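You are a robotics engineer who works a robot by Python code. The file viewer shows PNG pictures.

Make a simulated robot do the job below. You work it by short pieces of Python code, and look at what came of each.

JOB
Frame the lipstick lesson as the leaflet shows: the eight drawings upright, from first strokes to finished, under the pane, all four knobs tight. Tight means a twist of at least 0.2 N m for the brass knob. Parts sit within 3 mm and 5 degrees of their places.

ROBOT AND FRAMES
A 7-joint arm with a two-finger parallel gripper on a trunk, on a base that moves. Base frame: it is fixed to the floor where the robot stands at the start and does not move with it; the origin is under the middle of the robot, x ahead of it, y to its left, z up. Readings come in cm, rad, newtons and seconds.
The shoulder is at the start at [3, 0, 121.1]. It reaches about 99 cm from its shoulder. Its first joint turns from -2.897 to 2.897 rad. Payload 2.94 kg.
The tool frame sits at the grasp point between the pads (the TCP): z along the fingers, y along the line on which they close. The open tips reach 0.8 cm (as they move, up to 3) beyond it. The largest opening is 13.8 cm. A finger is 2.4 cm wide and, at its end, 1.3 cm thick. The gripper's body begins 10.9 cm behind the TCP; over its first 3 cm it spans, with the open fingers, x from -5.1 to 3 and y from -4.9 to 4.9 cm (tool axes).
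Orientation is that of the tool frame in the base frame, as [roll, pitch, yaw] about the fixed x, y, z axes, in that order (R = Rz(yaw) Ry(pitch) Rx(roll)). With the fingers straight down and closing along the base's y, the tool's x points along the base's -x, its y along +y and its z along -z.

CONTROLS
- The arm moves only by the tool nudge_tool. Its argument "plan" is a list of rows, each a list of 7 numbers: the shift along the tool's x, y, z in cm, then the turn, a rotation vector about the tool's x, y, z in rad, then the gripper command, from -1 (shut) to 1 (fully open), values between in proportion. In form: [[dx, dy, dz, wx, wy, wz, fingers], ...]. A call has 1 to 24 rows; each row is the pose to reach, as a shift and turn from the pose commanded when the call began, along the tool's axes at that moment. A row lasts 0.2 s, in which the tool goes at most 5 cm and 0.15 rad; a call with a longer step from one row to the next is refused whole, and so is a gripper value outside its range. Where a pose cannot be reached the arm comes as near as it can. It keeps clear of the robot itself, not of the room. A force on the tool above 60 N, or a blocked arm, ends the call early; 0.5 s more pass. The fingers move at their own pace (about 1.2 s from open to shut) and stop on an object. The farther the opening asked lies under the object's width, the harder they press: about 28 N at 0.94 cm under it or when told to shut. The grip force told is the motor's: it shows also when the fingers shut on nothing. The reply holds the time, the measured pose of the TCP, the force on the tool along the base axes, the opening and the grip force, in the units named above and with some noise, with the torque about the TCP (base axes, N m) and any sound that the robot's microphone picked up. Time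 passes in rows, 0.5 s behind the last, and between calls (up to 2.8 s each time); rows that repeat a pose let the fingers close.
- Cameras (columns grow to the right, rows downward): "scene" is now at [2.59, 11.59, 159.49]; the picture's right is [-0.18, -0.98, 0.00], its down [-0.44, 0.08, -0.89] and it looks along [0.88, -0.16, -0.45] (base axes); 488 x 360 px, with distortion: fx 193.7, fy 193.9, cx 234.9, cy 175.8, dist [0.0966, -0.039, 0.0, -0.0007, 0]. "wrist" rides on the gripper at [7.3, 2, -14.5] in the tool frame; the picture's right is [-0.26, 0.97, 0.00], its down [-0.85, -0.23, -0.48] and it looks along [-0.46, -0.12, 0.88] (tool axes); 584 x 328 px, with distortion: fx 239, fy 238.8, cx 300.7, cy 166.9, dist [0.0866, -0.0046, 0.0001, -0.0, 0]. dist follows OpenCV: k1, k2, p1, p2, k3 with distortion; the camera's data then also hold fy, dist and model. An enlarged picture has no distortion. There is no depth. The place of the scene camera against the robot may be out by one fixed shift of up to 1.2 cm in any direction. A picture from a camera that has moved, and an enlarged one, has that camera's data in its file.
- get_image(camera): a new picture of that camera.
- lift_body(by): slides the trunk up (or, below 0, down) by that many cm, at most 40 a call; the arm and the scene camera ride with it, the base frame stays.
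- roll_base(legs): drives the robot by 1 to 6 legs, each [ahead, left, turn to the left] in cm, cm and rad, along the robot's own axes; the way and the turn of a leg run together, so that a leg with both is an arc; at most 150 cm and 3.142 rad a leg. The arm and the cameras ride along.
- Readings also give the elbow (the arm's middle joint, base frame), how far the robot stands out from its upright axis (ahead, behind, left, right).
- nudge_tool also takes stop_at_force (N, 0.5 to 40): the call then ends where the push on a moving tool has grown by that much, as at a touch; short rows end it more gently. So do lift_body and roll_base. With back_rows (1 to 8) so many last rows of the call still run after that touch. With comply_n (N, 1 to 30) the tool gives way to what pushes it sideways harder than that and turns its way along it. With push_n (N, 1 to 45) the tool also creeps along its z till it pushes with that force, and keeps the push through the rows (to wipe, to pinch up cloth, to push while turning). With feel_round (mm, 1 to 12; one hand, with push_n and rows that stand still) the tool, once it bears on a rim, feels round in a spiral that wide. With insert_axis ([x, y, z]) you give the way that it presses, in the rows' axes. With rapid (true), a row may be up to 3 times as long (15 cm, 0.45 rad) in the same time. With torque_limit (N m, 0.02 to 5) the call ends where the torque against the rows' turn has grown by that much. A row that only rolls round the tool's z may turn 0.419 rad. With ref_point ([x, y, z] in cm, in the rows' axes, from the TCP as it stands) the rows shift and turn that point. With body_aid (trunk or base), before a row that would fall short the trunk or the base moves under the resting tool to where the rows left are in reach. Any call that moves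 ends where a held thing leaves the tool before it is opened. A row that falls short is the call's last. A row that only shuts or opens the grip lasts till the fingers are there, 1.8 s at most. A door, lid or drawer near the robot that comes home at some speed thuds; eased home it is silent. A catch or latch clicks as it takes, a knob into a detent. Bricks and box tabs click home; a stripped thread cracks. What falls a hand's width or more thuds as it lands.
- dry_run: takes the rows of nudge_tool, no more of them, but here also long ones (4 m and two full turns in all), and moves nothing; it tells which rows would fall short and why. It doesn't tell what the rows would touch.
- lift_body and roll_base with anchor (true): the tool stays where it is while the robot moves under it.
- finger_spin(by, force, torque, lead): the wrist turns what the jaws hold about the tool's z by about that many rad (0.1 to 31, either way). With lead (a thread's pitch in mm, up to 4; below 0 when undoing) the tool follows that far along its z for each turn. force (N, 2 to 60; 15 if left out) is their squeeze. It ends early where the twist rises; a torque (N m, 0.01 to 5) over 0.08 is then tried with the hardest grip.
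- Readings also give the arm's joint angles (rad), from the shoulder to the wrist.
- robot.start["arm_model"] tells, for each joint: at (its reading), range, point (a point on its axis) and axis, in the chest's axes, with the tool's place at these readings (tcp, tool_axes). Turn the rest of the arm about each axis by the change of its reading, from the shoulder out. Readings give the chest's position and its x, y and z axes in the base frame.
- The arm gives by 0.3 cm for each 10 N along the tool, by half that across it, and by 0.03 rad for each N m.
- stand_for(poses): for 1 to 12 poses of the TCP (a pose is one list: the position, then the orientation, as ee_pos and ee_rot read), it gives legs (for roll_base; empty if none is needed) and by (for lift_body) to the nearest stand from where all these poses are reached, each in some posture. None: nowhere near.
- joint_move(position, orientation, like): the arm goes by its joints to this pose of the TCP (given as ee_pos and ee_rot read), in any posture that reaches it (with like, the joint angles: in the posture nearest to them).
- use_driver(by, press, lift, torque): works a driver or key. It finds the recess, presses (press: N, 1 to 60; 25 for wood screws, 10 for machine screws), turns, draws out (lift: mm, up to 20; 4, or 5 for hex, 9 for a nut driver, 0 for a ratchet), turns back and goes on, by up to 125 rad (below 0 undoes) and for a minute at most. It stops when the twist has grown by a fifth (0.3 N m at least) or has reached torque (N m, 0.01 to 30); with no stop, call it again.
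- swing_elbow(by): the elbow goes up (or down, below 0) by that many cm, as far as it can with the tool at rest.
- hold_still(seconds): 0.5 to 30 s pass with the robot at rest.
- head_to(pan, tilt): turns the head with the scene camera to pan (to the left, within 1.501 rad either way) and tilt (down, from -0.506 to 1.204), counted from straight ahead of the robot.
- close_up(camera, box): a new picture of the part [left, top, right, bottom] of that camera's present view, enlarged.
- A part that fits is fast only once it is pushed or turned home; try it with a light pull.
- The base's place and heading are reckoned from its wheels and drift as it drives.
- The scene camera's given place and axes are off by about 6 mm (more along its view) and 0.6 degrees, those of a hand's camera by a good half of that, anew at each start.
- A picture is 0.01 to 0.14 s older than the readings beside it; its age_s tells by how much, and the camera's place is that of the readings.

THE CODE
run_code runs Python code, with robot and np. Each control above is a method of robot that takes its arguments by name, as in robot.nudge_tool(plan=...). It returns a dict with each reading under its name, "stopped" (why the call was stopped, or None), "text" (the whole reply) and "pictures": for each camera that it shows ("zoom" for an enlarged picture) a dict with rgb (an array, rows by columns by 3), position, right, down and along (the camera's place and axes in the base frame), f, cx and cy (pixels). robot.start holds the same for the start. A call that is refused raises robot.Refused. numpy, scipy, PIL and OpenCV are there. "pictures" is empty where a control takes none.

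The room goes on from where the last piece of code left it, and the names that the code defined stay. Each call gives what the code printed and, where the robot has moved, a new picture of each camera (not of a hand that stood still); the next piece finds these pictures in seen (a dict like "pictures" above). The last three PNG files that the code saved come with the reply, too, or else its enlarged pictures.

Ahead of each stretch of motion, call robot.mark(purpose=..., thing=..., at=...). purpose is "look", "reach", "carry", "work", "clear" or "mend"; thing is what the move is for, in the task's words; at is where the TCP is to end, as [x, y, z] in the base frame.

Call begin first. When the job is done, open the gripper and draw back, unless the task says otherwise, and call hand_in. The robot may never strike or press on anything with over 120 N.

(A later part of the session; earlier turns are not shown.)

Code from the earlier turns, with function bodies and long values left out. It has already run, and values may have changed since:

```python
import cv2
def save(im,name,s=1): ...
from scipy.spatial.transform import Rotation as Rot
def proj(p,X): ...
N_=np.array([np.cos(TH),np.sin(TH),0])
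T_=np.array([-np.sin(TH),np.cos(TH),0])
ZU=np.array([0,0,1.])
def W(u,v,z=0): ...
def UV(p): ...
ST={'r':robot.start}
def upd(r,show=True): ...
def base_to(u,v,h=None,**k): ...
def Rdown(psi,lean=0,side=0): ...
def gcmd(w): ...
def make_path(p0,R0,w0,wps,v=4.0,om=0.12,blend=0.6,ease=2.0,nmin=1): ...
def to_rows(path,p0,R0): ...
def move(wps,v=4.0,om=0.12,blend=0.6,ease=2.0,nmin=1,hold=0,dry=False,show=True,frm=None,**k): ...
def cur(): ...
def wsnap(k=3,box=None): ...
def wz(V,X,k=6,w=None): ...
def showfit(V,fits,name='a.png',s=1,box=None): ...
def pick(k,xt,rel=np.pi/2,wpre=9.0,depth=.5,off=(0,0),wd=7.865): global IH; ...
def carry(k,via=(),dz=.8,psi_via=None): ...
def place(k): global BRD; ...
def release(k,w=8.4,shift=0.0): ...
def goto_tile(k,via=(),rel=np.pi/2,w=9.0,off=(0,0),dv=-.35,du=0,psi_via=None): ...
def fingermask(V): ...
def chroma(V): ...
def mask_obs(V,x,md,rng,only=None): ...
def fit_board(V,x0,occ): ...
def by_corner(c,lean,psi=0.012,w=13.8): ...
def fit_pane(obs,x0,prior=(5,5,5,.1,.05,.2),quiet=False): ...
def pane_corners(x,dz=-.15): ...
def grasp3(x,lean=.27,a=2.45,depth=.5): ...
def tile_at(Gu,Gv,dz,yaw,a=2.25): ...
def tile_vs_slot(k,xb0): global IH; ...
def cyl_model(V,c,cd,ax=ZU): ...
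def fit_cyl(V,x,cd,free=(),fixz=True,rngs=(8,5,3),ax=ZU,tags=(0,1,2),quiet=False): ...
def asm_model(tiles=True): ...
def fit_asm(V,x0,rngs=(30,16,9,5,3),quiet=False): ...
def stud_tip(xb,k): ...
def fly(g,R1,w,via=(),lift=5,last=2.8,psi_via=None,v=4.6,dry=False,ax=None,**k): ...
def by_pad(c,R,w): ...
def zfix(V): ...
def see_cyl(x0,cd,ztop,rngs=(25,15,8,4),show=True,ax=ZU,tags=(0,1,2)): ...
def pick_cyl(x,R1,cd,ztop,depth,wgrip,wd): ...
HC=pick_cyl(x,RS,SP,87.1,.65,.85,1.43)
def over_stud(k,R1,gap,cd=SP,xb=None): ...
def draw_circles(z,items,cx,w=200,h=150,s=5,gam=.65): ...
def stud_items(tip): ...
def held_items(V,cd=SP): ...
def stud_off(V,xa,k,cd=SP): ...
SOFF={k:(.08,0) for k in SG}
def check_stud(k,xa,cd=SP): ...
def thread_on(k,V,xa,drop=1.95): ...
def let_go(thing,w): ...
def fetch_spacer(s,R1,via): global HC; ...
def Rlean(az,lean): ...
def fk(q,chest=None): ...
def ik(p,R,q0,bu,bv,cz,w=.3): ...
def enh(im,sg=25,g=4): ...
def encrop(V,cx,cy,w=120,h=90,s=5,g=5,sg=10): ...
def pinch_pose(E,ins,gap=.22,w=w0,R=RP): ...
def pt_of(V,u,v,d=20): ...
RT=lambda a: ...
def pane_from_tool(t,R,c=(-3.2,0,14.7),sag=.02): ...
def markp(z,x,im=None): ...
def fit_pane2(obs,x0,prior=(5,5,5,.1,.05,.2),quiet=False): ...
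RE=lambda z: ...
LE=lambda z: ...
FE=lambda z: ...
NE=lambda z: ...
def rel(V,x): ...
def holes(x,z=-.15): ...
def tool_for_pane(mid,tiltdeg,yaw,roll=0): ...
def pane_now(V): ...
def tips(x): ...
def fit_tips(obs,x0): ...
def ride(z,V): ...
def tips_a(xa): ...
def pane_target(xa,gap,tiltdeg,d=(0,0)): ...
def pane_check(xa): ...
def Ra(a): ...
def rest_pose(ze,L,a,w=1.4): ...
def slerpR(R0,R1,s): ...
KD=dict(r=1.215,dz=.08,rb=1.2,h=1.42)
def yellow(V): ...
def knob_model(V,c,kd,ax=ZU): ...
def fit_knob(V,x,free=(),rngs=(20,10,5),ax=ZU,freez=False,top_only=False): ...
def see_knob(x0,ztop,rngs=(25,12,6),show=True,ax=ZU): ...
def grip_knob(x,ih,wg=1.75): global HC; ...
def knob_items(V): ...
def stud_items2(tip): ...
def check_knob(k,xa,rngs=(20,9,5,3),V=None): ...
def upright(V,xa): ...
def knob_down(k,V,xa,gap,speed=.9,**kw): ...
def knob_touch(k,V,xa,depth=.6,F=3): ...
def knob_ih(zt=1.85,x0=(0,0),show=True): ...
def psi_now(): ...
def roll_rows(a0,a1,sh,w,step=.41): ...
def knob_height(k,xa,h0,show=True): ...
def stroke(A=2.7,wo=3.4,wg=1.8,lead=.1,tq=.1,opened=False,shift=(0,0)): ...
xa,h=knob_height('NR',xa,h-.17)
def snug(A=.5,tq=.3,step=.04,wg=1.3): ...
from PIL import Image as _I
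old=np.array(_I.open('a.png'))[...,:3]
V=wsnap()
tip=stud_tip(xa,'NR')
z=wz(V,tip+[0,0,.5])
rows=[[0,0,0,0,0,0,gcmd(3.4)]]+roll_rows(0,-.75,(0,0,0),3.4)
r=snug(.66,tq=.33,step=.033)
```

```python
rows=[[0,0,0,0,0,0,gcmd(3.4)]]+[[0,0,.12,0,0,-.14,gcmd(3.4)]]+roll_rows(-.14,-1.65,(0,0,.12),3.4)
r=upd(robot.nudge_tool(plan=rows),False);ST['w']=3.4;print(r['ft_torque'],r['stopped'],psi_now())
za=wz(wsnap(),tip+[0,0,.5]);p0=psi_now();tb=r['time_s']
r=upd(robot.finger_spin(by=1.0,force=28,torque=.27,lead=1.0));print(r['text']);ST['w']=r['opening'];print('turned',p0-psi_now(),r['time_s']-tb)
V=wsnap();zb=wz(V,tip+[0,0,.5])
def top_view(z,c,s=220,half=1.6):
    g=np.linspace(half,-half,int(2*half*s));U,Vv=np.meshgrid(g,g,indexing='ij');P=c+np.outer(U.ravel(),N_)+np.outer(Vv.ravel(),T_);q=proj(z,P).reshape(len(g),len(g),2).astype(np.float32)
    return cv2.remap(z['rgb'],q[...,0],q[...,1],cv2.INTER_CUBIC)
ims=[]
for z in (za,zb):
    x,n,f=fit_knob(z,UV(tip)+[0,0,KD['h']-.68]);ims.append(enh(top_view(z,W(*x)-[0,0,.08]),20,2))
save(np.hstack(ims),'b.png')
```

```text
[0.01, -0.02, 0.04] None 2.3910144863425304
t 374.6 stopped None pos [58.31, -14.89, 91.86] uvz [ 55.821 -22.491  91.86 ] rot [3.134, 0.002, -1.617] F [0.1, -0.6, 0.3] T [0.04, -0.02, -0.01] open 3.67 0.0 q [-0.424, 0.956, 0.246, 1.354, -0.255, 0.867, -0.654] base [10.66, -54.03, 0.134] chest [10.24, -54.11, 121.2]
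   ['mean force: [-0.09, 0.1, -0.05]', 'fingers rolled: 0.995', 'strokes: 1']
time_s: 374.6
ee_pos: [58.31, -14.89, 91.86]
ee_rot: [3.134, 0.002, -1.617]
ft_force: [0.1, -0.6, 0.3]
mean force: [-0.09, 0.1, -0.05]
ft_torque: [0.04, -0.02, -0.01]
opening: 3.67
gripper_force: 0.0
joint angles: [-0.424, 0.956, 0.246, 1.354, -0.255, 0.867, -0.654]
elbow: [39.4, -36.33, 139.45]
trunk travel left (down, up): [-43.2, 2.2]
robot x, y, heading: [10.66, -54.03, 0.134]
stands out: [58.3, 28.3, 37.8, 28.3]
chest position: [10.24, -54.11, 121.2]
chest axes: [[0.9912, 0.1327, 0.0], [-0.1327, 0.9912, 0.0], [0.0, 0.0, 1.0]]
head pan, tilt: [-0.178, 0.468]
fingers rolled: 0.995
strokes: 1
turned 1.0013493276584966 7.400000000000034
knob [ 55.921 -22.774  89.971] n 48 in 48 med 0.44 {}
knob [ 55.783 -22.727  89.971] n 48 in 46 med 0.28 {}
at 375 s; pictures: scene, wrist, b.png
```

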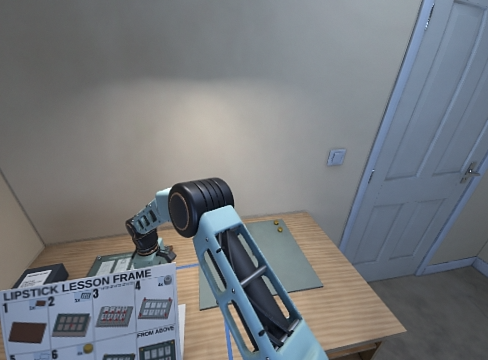

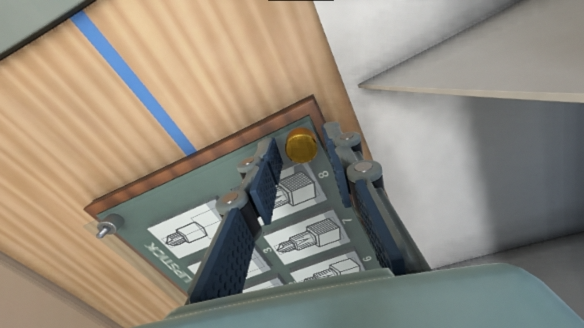

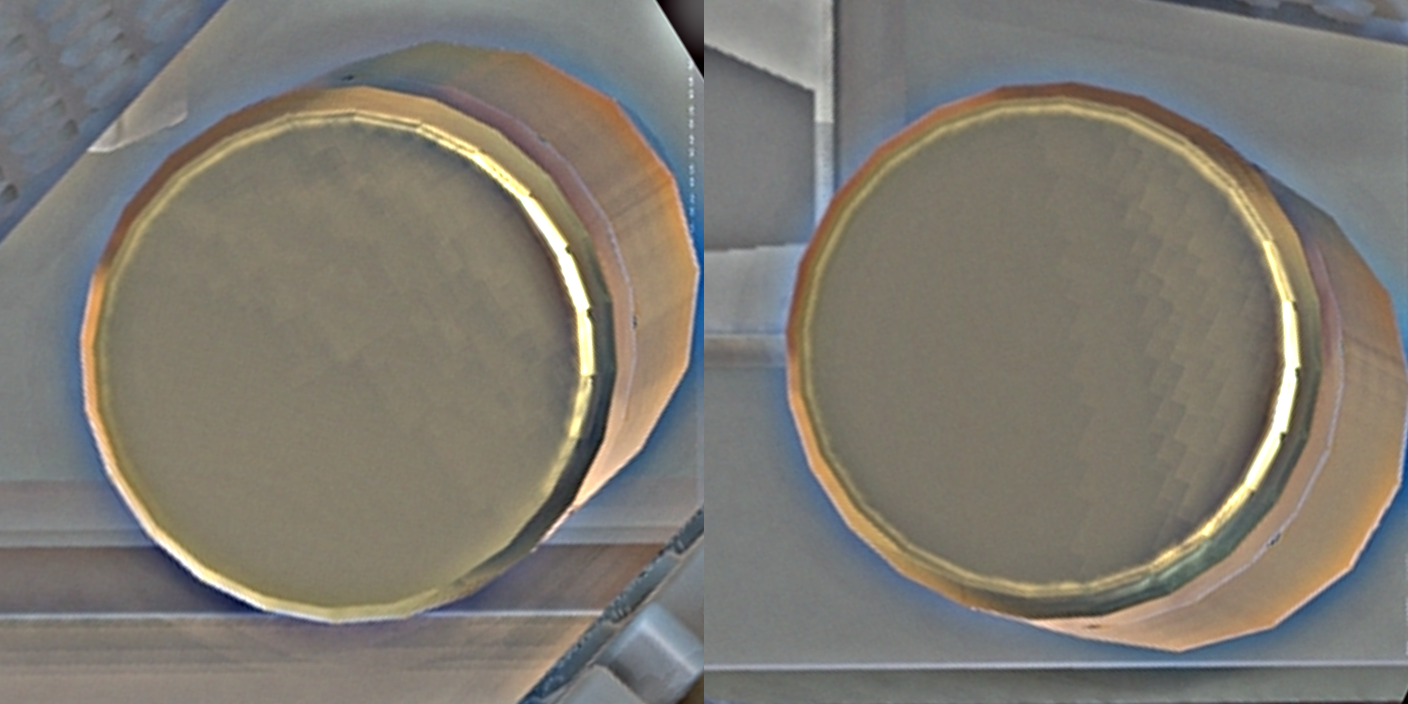

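```python
r=snug(.6,tq=.23,step=.03,wg=0)
```

```text
t 376.1 stopped stopped in row 4: the torque grew by the amount asked; the commanded pose is now the measured one pos [58.34, -14.89, 91.78] uvz [ 55.85  -22.495  91.78 ] rot [3.134, 0.002, -1.632] F [0.1, -1.1, 0.7] T [-0.01, 0.05, -0.08] open 2.46 27.5 q [-0.426, 0.955, 0.243, 1.358, -0.253, 0.864, -0.642] base [10.65, -54.03, 0.134] chest [10.23, -54.11, 121.2]
   ["joints allow a turn about the tool's z of: [4.363, -2.793]", 'stopped in row 4: the torque grew by the amount asked; the commanded pose is now the measured one']
turned 0.013233755419427284
at 376 s; pictures: scene, wrist
```

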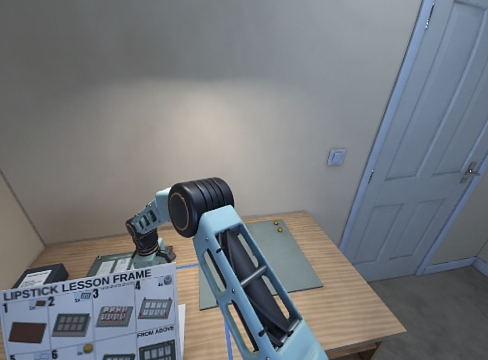

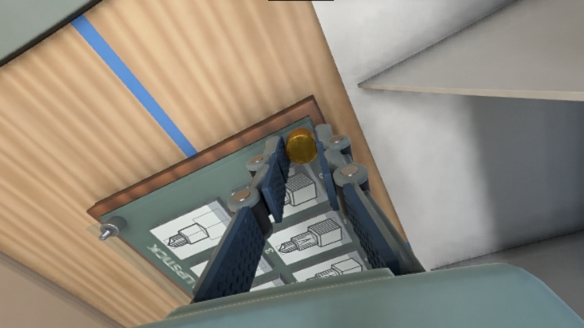

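```python
for i in range(4):
    r=upd(robot.nudge_tool(plan=[[0,0,0,0,0,.025,-1],[0,0,0,0,0,.05,-1]]),False);print(r['time_s'],r['ft_torque'],r['opening'],r['gripper_force'],r['joint angles'][6],r['stopped'])
    if r['ft_torque'][2]>=.27: break
```

```text
376.7 [0.0, -0.01, 0.25] 2.46 27.9 -0.611 None
377.3 [-0.03, -0.01, 0.2] 2.46 27.6 -0.56 None
377.9 [-0.01, -0.03, 0.21] 2.5 28.3 -0.52 None
378.7 [0.01, 0.01, 0.14] 2.46 27.4 -0.476 None
at 379 s; pictures: scene, wrist
```

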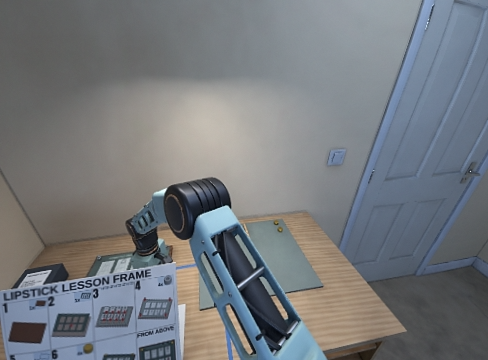

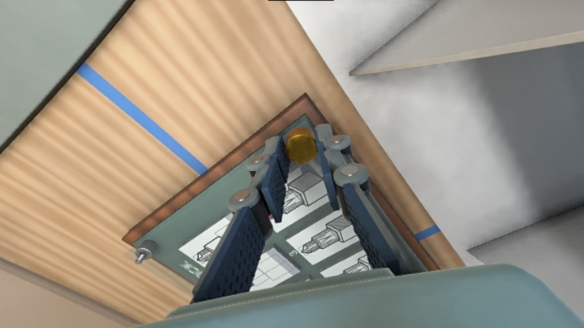

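```python
BRD2=xa.copy()
r=let_go('brass knob',4.0)
K4=np.array([84.45,-79.25,87.35]);RK=Rlean(-.3,.44)
g=by_pad(W(*K4)+[0,0,1.5],RK,4.2)
via=[W(62,-38,98),W(77,-70,97)]
fly(g,RK,4.2,via=via,dry=True)
fly(g-[0,0,2.2],RK,4.2,via=via,dry=True);
```

```text
20 rows; every row is in reach
20 rows; every row is in reach
at 379 s; pictures: scene, wrist
```

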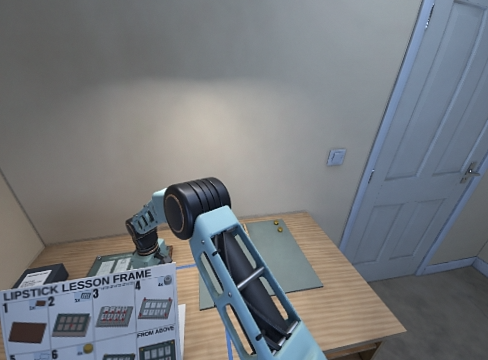

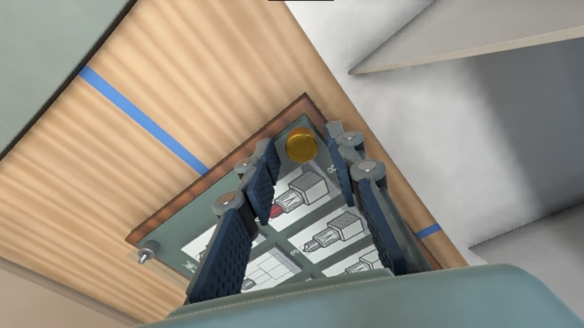

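```python
robot.mark(purpose='reach',thing='brass knob',at=by_pad(W(*K4)-[0,0,.7],RK,2.4).tolist())
r=fly(g,RK,4.2,via=via)
V,x,ih,n=see_knob(K4,87.35,rngs=(30,16,8,5));print(ih)
```

```text
t 383.8 stopped None pos [93.16, -67.03, 91.29] uvz [ 83.449 -78.792  91.29 ] rot [3.141, 0.438, 2.979] F [1.0, 0.9, 0.3] T [-0.01, 0.0, -0.04] open 4.13 0.1 q [0.272, 1.342, -0.094, 0.621, 0.124, 0.744, -0.051] base [10.66, -54.03, 0.134] chest [10.23, -54.11, 121.2]
   ["joints allow a turn about the tool's z of: [3.316, -3.142]"]
knob [ 84.676 -79.376  87.264] n 48 in 48 med 0.36 {}
[ 0.475 -0.271  4.031]
at 384 s; pictures: scene, wrist, a.png
```

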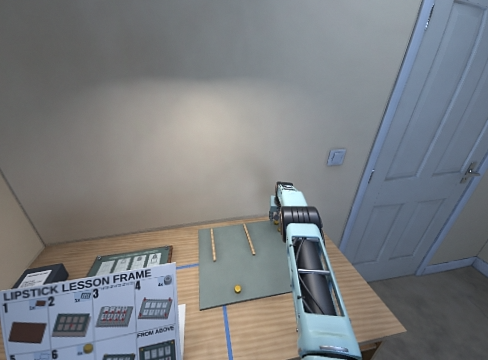

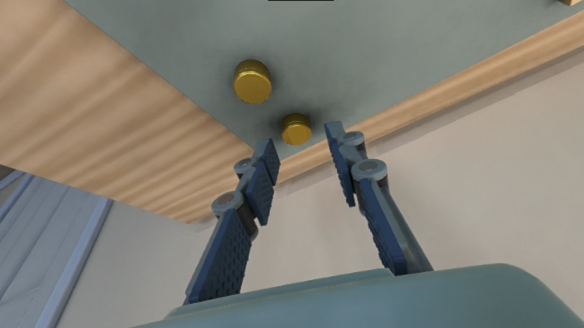

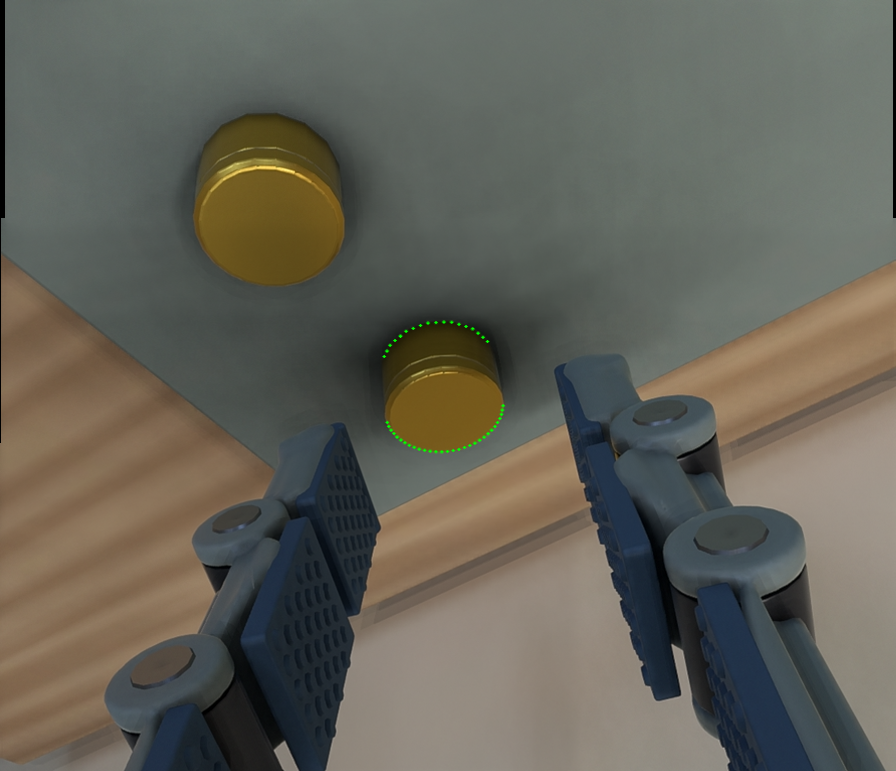

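```python
K3,n3,_=fit_knob(V,[79.3,-79.5,x[2]],rngs=(40,20,10,5))
def pick_knob(V,x,R1,depth,dx=0.):
    g=by_pad(W(*x)-[0,0,depth],R1,2.4)-R1[:,0]*dx
    r=move([(g+[0,0,1.1],R1,None,1.1),(g,None,None,.7)],ease=1,blend=.3,stop_at_force=4,frm=V['tool'])
    V,x,ih,n=see_knob(x,87.35,rngs=(14,8,5));print('before shutting',ih)
    if r['stopped'] or n<25 or abs(ih[1])>.5 or abs(ih[0])>.7: print('NOT GRIPPED');return False
    return grip_knob(x,ih)
ok=pick_knob(V,x,RK,.7,.05);print(ok,HC)
```

```text
knob [ 79.293 -79.443  87.264] n 48 in 48 med 0.3 {}
t 385.3 stopped None pos [93.29, -67.23, 89.44] uvz [ 83.551 -79.007  89.44 ] rot [3.141, 0.438, 2.979] F [0.3, 0.6, -0.4] T [-0.01, -0.01, 0.02] open 4.13 0.1 q [0.276, 1.381, -0.093, 0.593, 0.126, 0.731, -0.054] base [10.65, -54.03, 0.134] chest [10.23, -54.11, 121.2]
   ["joints allow a turn about the tool's z of: [3.316, -3.142]"]
knob [ 84.636 -79.455  87.337] n 48 in 48 med 0.5 {}
before shutting [-0.258 -0.1    2.417]
opening 2.49 18.4
knob [ 84.569 -79.373  87.39 ] n 48 in 46 med 0.57 {}
held [-0.275  0.029  2.447]
True (array([-0.275,  0.029,  2.447]), array([-0.425,  0.001, -0.905]))
at 386 s; pictures: scene, wrist, a.png
```

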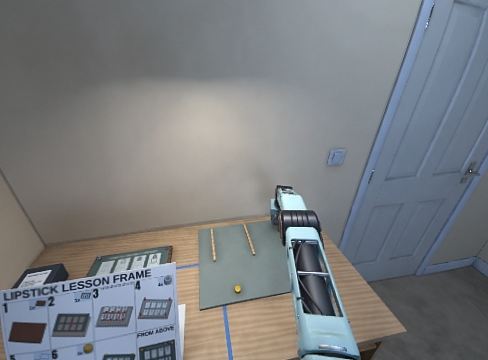

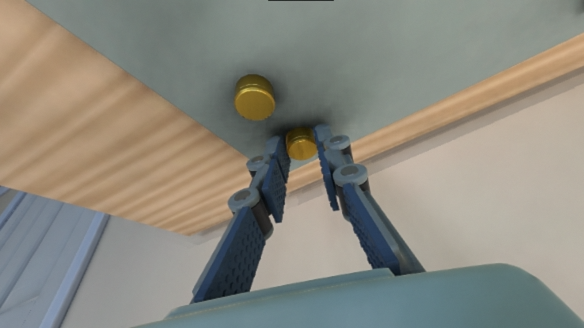

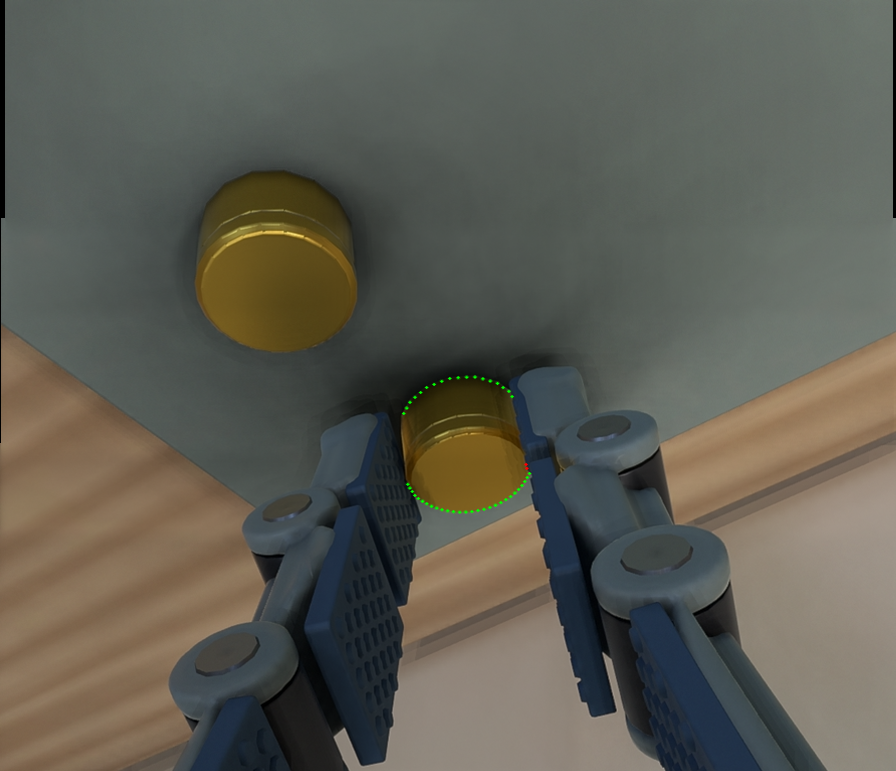

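```python
t,R=V['tool'] if False else cur()
Rz=lambda a:Rot.from_rotvec([0,0,a]).as_matrix()
def level(R): return Rot.from_rotvec(np.cross(R@HC[1],ZU)).as_matrix()@R
RL=level(Rz(np.pi/2+.3)@RK);dv=14.
g=stud_tip(BRD2,'NL')+[0,0,3.0+KD['h']]-RL@HC[0];p1=g-W(0,dv,0)+[0,0,1.5];print(UV(g))
wp=[(t+[0,0,2],None,None,1.6),(t+W(-2,3,6.5),Rz(.1)@RK,None),(W(70,-55,98),Rz(.9)@RK,None),(W(59,-28,98),Rz(1.68)@RK,None),(p1,RL,None)]
rr=move(wp,v=4.6,om=.145,dry=True)
q=np.array(ST['r']['joint angles'])
for p_,R_,w_ in make_path(t,R,1.75,wp,4.6,.145)[::2]:
    q,e,P=ik(p_,R_,q,3.4,-55,121,w=.1);print(UV(p_),q,round(e,2),'elbow',P[3],'wrist',P[5])
q1,e,P=ik(g-[0,0,3.3],RL,q,3.4,-41,121,w=.1);print(q1,e,P[3],P[5])
for ps in (1.57,3.3,.65):
    q1,e,P=ik(stud_tip(BRD2,'NL')+[0,0,2.8],Rdown(ps),q1,3.4,-41,121,w=.1);print(ps,q1,e,P[3],P[5])
```

```text
[55.588  3.072 95.677]
21 rows; every row is in reach
[ 83.297 -78.988  89.804] [ 0.271  1.345 -0.097  0.653  0.126  0.708 -0.044] 0.0 elbow [ 40.704 -64.912 125.741] wrist [ 72.26  -75.552 114.426]
[ 82.606 -77.941  92.843] [ 0.263  1.238 -0.084  0.782  0.124  0.685 -0.073] 0.0 elbow [ 40.112 -64.411 129.522] wrist [ 71.477 -74.796 117.462]
[ 79.11  -71.918  96.367] [ 0.29   1.009  0.053  1.142  0.095  0.564 -0.296] 0.0 elbow [ 37.25  -64.053 137.274] wrist [ 67.539 -71.404 120.977]
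[ 75.015 -64.316  97.117] [ 0.35   0.884  0.226  1.396  0.057  0.482 -0.531] 0.0 elbow [ 34.643 -64.55  141.259] wrist [ 63.779 -67.132 121.727]
[ 70.941 -56.666  97.81 ] [ 0.399  0.813  0.382  1.561  0.019  0.463 -0.728] 0.0 elbow [ 32.859 -64.842 143.426] wrist [ 60.978 -62.577 122.42 ]
[ 67.305 -48.384  98.   ] [ 0.38   0.784  0.489  1.661 -0.02   0.461 -0.846] 0.0 elbow [ 32.446 -63.73  144.353] wrist [ 59.162 -56.625 122.609]
[ 63.833 -39.864  98.   ] [ 0.31   0.786  0.567  1.701 -0.062  0.481 -0.925] 0.0 elbow [ 32.998 -61.647 144.413] wrist [ 57.944 -49.841 122.609]
[ 60.385 -31.337  97.994] [ 0.204  0.814  0.625  1.684 -0.109  0.529 -0.988] 0.0 elbow [ 34.149 -58.719 143.709] wrist [ 57.103 -42.449 122.603]
[ 57.91  -22.524  97.735] [ 0.035  0.863  0.632  1.599 -0.147  0.57  -0.969] 0.0 elbow [ 35.461 -53.997 142.296] wrist [ 56.426 -34.007 122.348]
[ 56.219 -14.088  97.329] [-0.147  0.936  0.613  1.453 -0.178  0.624 -0.917] 0.0 elbow [ 36.268 -48.544 140.107] wrist [ 55.84  -25.648 121.948]
[ 55.588 -10.928  97.177] [-0.215  0.971  0.608  1.38  -0.189  0.655 -0.903] 0.0 elbow [ 36.41  -46.401 139.008] wrist [ 55.624 -22.491 121.797]
[-0.229  1.053  0.584  1.374 -0.208  0.584 -0.919] 3.9008471318738896e-05 [ 37.66  -31.732 136.342] [ 55.624  -8.491 116.997]
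1.57 [-0.593  1.184  0.36   0.891 -0.371  1.118 -0.667] 0.0010448409931663254 [ 34.214 -20.677 131.622] [ 55.559   4.36  119.189]
3.3 [-0.493  1.234  0.624  0.892 -0.641  1.172 -2.292] 0.0009015631033396119 [ 36.052 -22.733 130.273] [ 55.556   4.356 119.189]
0.65 [-0.686  1.162  0.136  0.891 -0.141  1.096  0.155] 0.001113278788693524 [ 32.563 -18.858 132.188] [ 55.564   4.359 119.189]
at 386 s; pictures: scene, wrist
```

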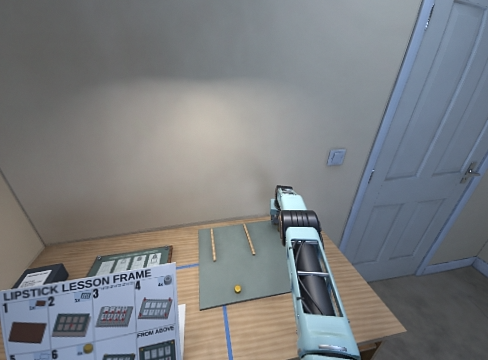

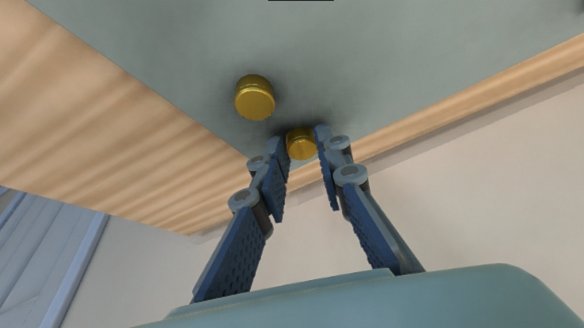

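```python
robot.mark(purpose='carry',thing='brass knob',at=(g-[0,0,3.3]).tolist())
r=move(wp,v=4.6,om=.145)
r=base_to(3.2,-41)
V=wsnap();xa,f=fit_asm(V,BRD2,rngs=(40,20,9,5,3));showfit(V,[f]);import shutil;shutil.copy('a.png','b.png')
ih,n=knob_ih(HC[0][2],HC[0][:2],show=False) if False else (None,None)
V,xa,off,z=check_knob('NL',xa,V=V)
```

```text
t 390.7 stopped None pos [56.33, -3.88, 96.9] uvz [ 55.318 -11.316  96.9  ] rot [3.14, 0.442, -1.43] F [-0.4, 0.2, -0.3] T [-0.03, 0.01, 0.01] open 2.49 18.7 q [-0.213, 0.972, 0.597, 1.388, -0.171, 0.646, -0.93] base [10.66, -54.03, 0.134] chest [10.26, -54.12, 121.2]
   ["joints allow a turn about the tool's z of: [4.712, -2.618]"]
t 392.8 stopped None pos [54.37, 9.74, 97.0] uvz [55.181  2.444 97.   ] rot [3.139, 0.436, -1.428] F [-0.1, 0.4, -0.9] T [0.0, 0.0, 0.0] open 2.49 18.9 q [-0.22, 0.97, 0.593, 1.384, -0.173, 0.653, -0.925] base [8.64, -40.47, 0.13] chest [8.39, -40.51, 121.24]
assembly [65.708 -8.686 87.041] [-0.0006, -0.0023, 0.0042] n 106 in 106 med 0.15
offset [-0.537 -1.006  4.219] in tool [-0.866  0.542 -4.25 ] tilt [-0.002  0.421 -0.907]
at 393 s; pictures: scene, wrist, b.png, a.png
```

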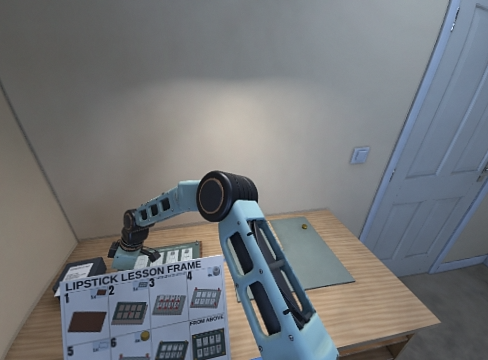

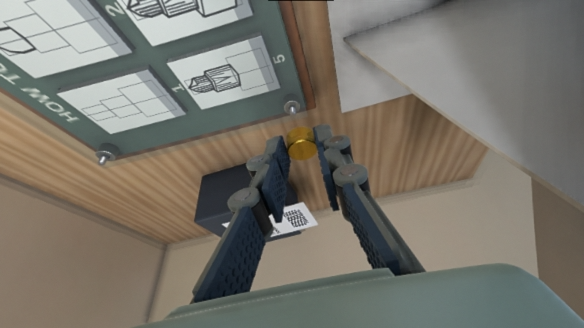

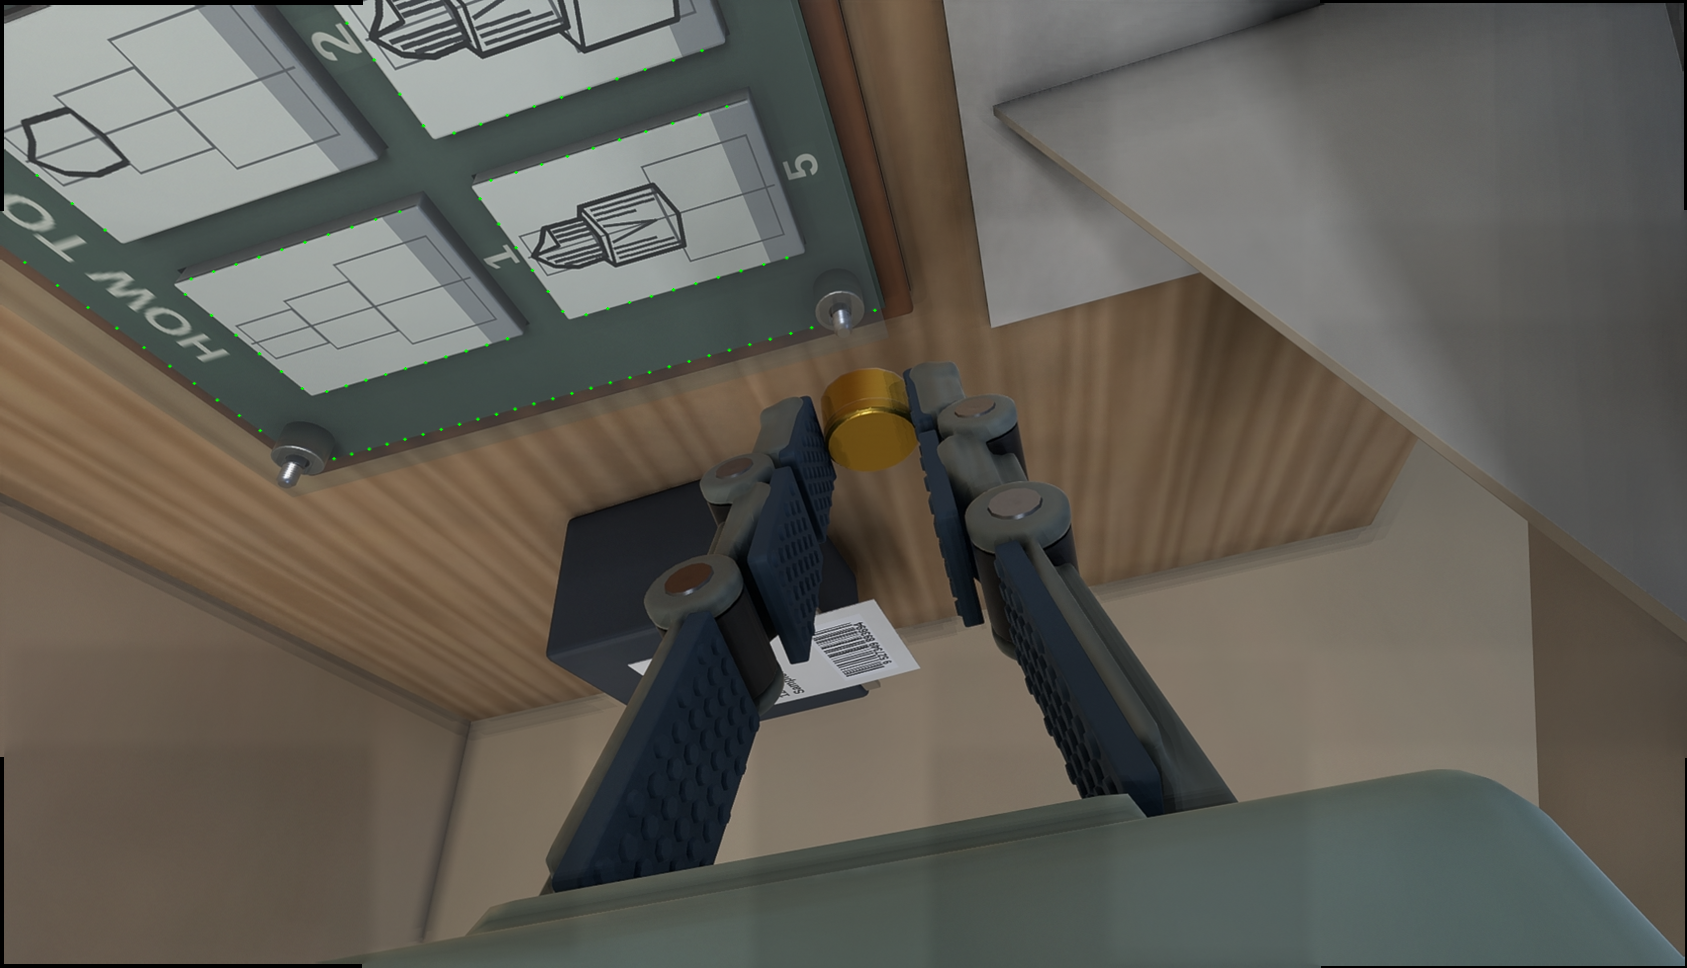

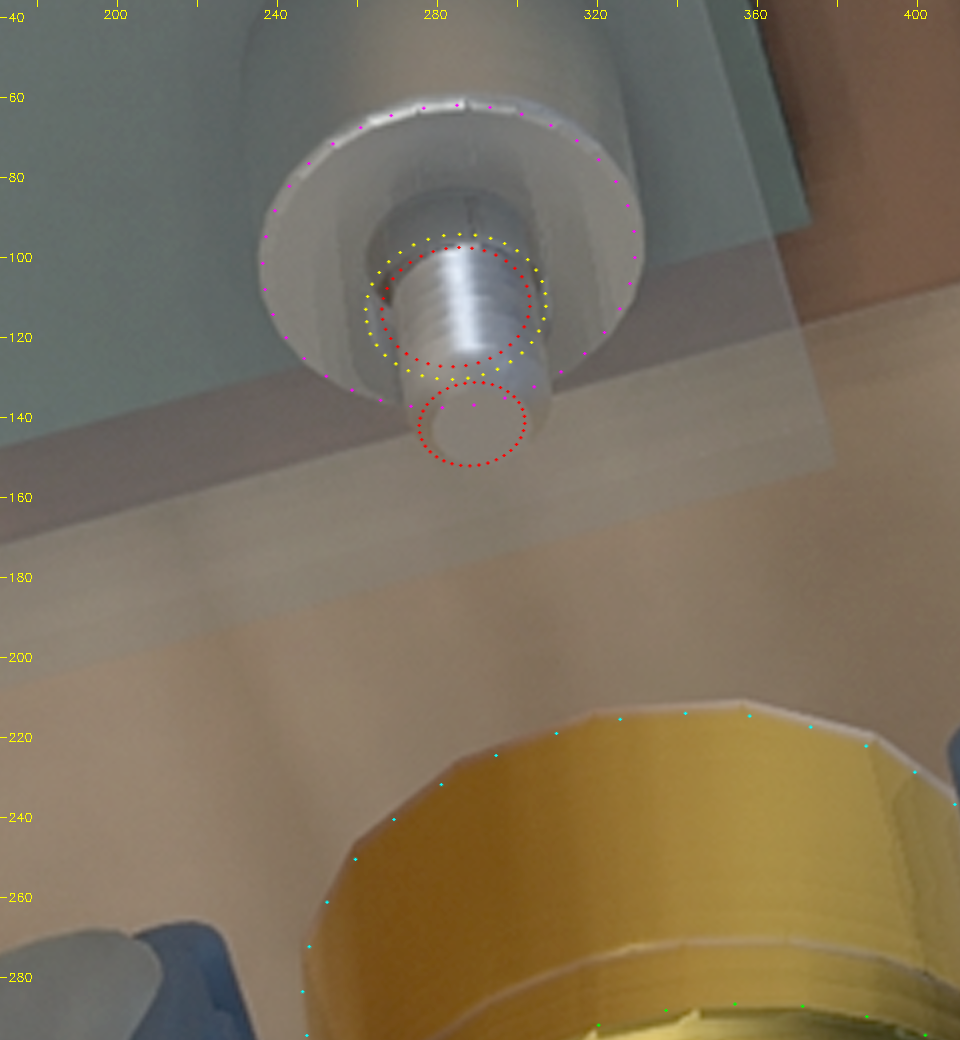

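```python
def refit_held(V):
    t,R=V['tool'];c=t+R@HC[0];z=wz(V,c-[0,0,.6]);x,n,f=fit_knob(z,UV(c),rngs=(10,6,4),ax=R@HC[1],freez=True);return R.T@(W(*x)-t)
ihs=np.array([refit_held(V) for i in range(2)]);print(ihs,HC[0])
HC=(.5*HC[0]+.5*ihs.mean(0),HC[1])
SOFF['NL']=(.065,0.0)
def upright(V,xa): return level(V['tool'][1])
r=knob_down('NL',V,xa,.4,speed=1.3,stop_at_force=4)
V,xa,off,z=check_knob('NL',xa)
```

```text
knob [55.142  3.709 94.902] n 45 in 41 med 0.86 {}
knob [55.143  3.704 94.906] n 45 in 40 med 0.84 {}
[[-0.242  0.032  2.363]
 [-0.239  0.032  2.358]] [-0.275  0.029  2.447]
t 395.0 stopped None pos [54.77, 11.01, 93.04] uvz [55.746  3.65  93.04 ] rot [3.14, 0.443, -1.429] F [-0.5, 0.2, -0.7] T [0.0, 0.01, -0.04] open 2.49 18.1 q [-0.248, 1.061, 0.576, 1.33, -0.188, 0.614, -0.937] base [8.63, -40.44, 0.13] chest [8.39, -40.49, 121.24]
   ["joints allow a turn about the tool's z of: [4.712, -2.618]"]
assembly [65.797 -8.719 86.875] [-0.0025, -0.0012, 0.0055] n 99 in 98 med 0.16
offset [0.074 0.01  0.443] in tool [-0.197 -0.074 -0.397] tilt [-0.004  0.425 -0.905]
at 395 s; pictures: scene, wrist, a.png
```

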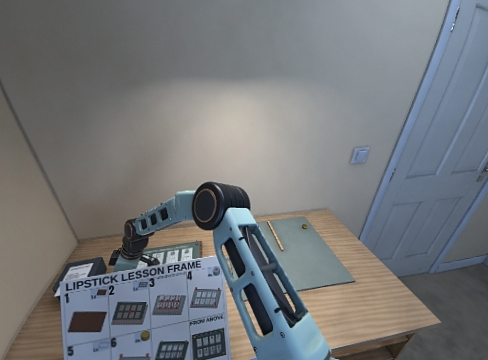

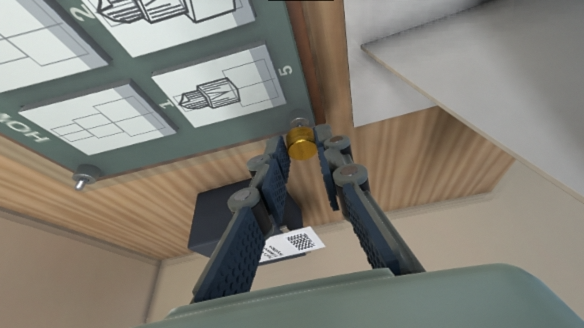

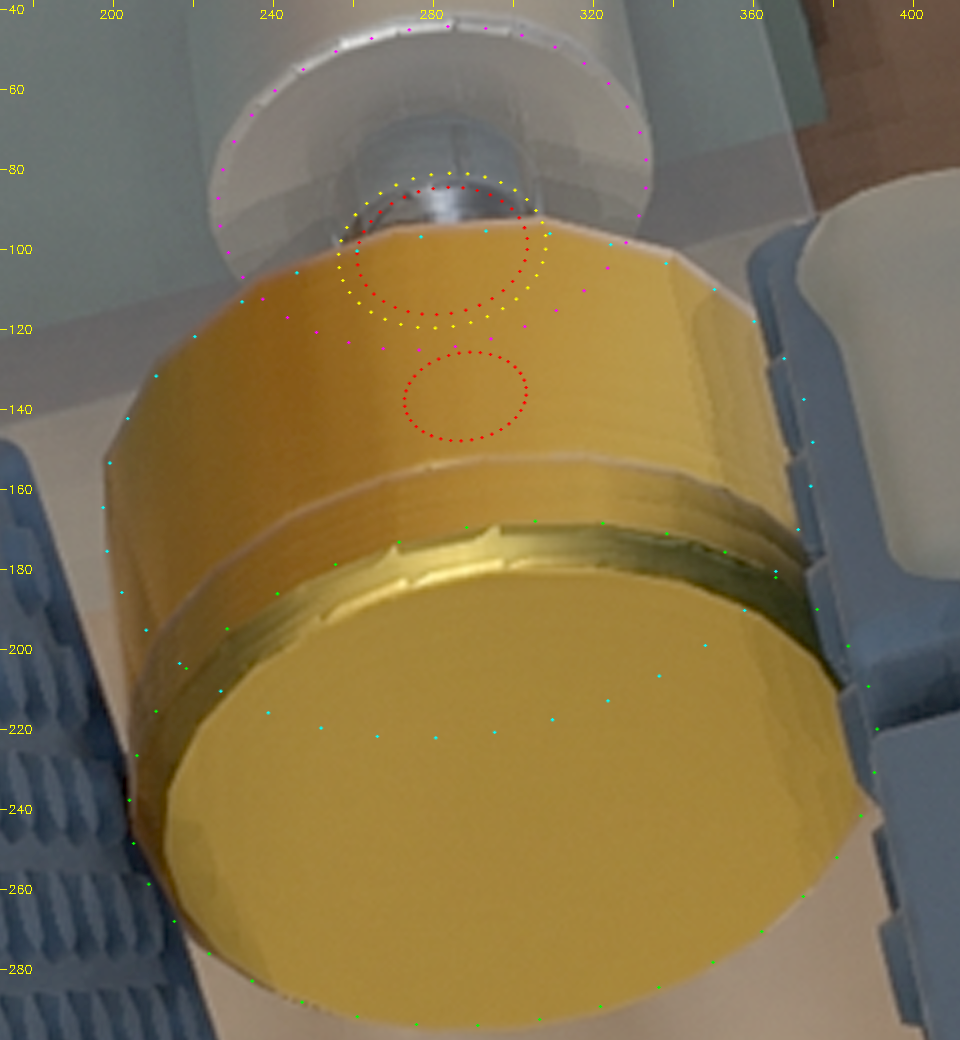

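```python
r=knob_touch('NL',V,xa,depth=.55,F=3)
V,xa,off,z=check_knob('NL',xa)
```

```text
t 396.7 stopped stopped in row 6: the force on the tool changed by as much as was asked; the commanded pose now lies on the row's line, as far along as the tool got pos [54.71, 10.8, 92.5] uvz [55.659  3.45  92.5  ] rot [3.14, 0.44, -1.431] F [0.3, -0.7, 0.6] T [-0.01, 0.03, -0.02] open 2.49 18.3 q [-0.246, 1.068, 0.572, 1.335, -0.19, 0.602, -0.939] base [8.64, -40.44, 0.128] chest [8.39, -40.49, 121.24]
   ["joints allow a turn about the tool's z of: [4.712, -2.618]", "stopped in row 6: the force on the tool changed by as much as was asked; the commanded pose now lies on the row's line, as far along as the tool got"]
assembly [65.783 -8.645 86.856] [-0.0008, -0.0013, 0.0066] n 97 in 97 med 0.16
offset [-0.024 -0.124 -0.191] in tool [0.193 0.024 0.12 ] tilt [-0.004  0.426 -0.905]
at 397 s; pictures: scene, wrist, a.png
```

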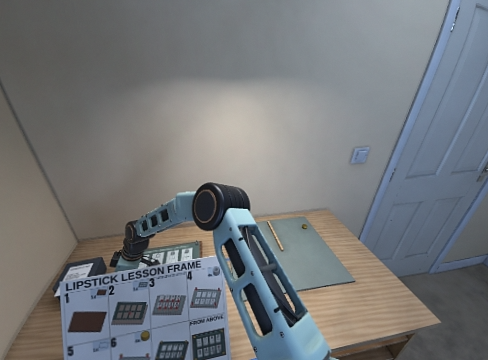

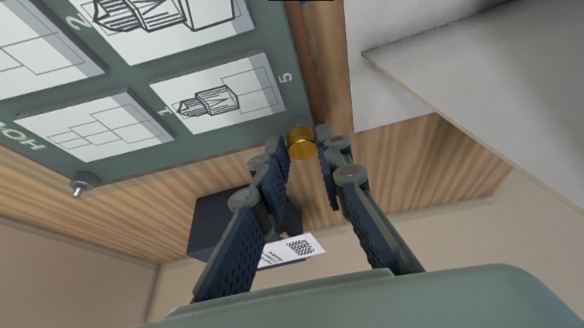

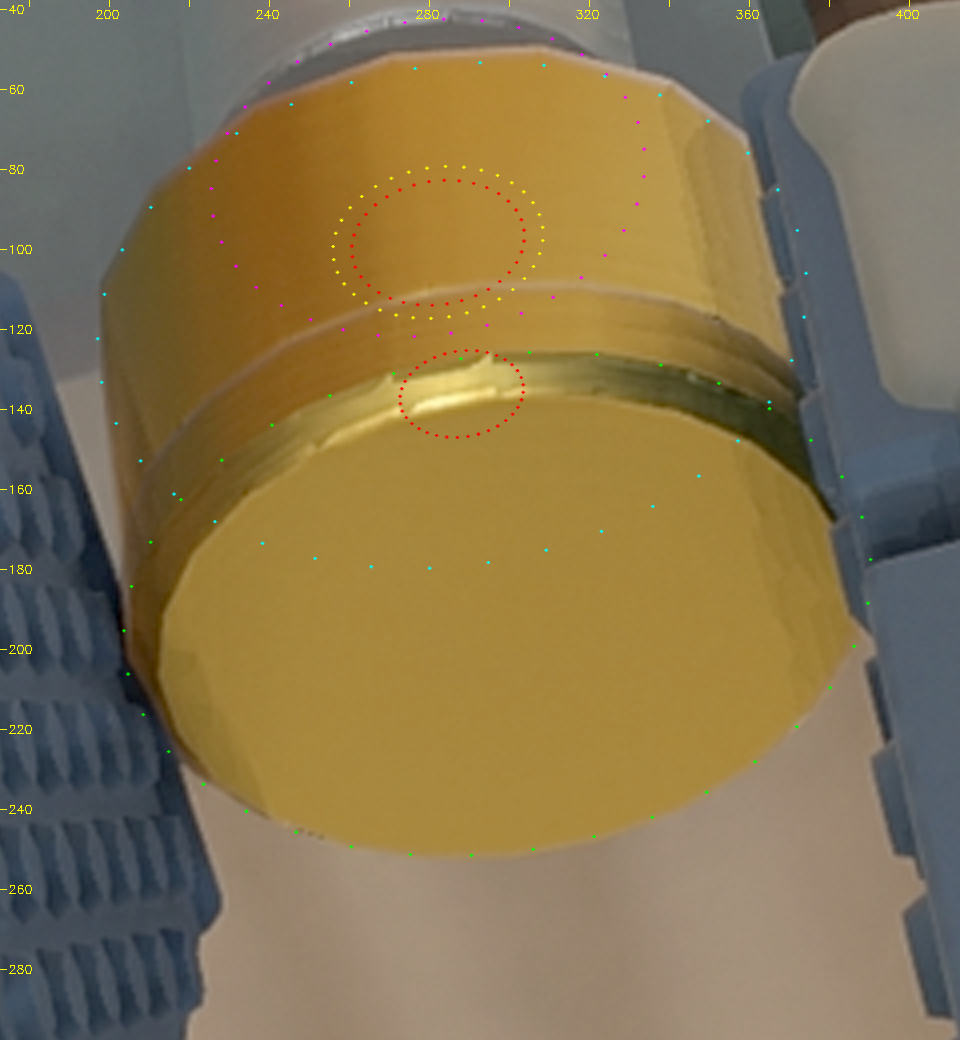

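```python
t,R=V['tool']
r=move([(t+W(.02,.07,-.06),R,None,.1),(t+W(.02,.09,-.2),R,None,.1)],ease=0.5,blend=.1,frm=V['tool'],stop_at_force=5,hold=2)
V,xa,off,z=check_knob('NL',xa)
```

```text
t 397.8 stopped None pos [54.71, 10.81, 92.5] uvz [55.66  3.46 92.5 ] rot [3.138, 0.44, -1.431] F [-1.5, -5.2, 1.0] T [-0.07, 0.07, -0.05] open 2.49 18.9 q [-0.25, 1.07, 0.572, 1.33, -0.19, 0.607, -0.939] base [8.63, -40.44, 0.128] chest [8.36, -40.55, 121.24]
   ['mean force: [-0.49, -4.22, 1.65]', "joints allow a turn about the tool's z of: [4.712, -2.618]"]
assembly [65.78  -8.645 86.855] [-0.0008, -0.0013, 0.0066] n 97 in 97 med 0.16
offset [-0.023 -0.124 -0.19 ] in tool [0.193 0.023 0.119] tilt [-0.005  0.425 -0.905]
at 398 s; pictures: scene, wrist, a.png
```

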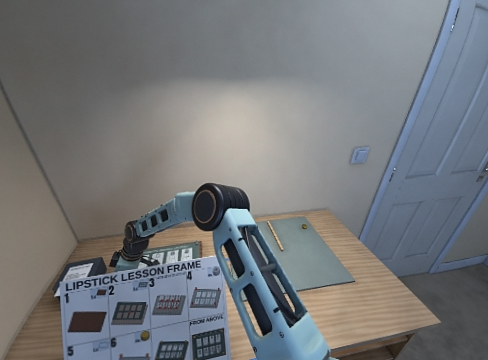

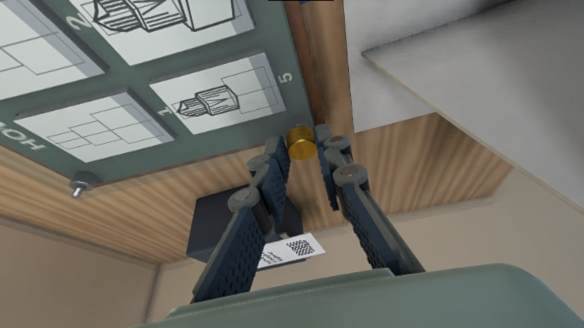

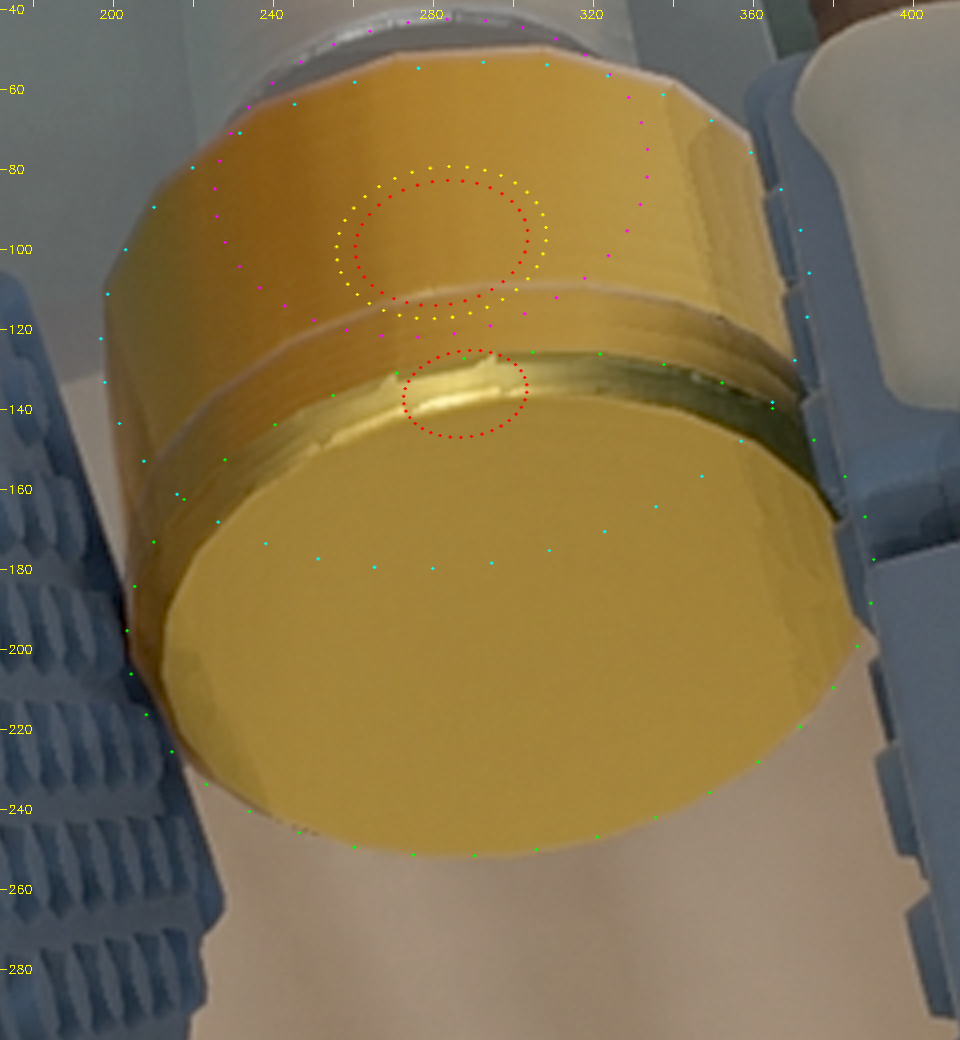

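```python
AX=np.array([.1,.04])
def straighten(k,V,xa,psi,w=3.6,h=-.3):
    top=stud_tip(xa,k)+[0,0,KD['h']+h];t,R=V['tool'];R1=Rdown(psi);c0=R.T@(top-t);c1=np.array([AX[0],AX[1],1.8])
    wp=[]
    for s in np.linspace(0,1,6)[1:]:
        Rs=slerpR(R,R1,s);wp.append((top-Rs@(c0+(c1-c0)*s),Rs,w))
    path=[(t,R,w)]+make_path(t,R,w,wp,om=.125,blend=0,ease=1.5)
    return path,t,R
robot.mark(purpose='work',thing='brass knob',at=(stud_tip(xa,'NL')+[0,0,2.5]).tolist())
path,t,R=straighten('NL',V,xa,1.9);rows=to_rows(path,t,R);rr=robot.dry_run(plan=rows);print(len(rows),rr['text'])
if 'every row' in rr['text']:
    r=upd(robot.nudge_tool(plan=rows));ST['w']=3.6
    xa,h=knob_height('NL',xa,-.3);ih,n=knob_ih(1.8);print(ih,psi_now(),UV(cur()[1][:,2]))
```

```text
7 every row is in reach
t 400.3 stopped None pos [54.38, 12.51, 92.04] uvz [55.559  5.188 92.04 ] rot [3.141, -0.001, -1.111] F [0.8, 0.2, -0.4] T [0.02, 0.01, -0.04] open 3.54 0.0 q [-0.602, 1.229, 0.389, 0.808, -0.4, 1.162, -0.99] base [8.63, -40.44, 0.128] chest [8.39, -40.47, 121.24]
   ["joints allow a turn about the tool's z of: [4.363, -2.094]"]
knob [55.731  4.859 90.448] n 48 in 48 med 0.23 {}
knob bottom vs tip -0.420 side -0.003 | fingertips over pane 0.56 | board [65.806 -8.519 87.186 -0.003 -0.001  0.008]
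knob [55.727  4.942 90.254] n 48 in 46 med 0.59 {}
[0.221 0.016 1.8  ] 1.8972185955826355 [-0.001 -0.001 -1.   ]
at 400 s; pictures: scene, wrist, a.png
```

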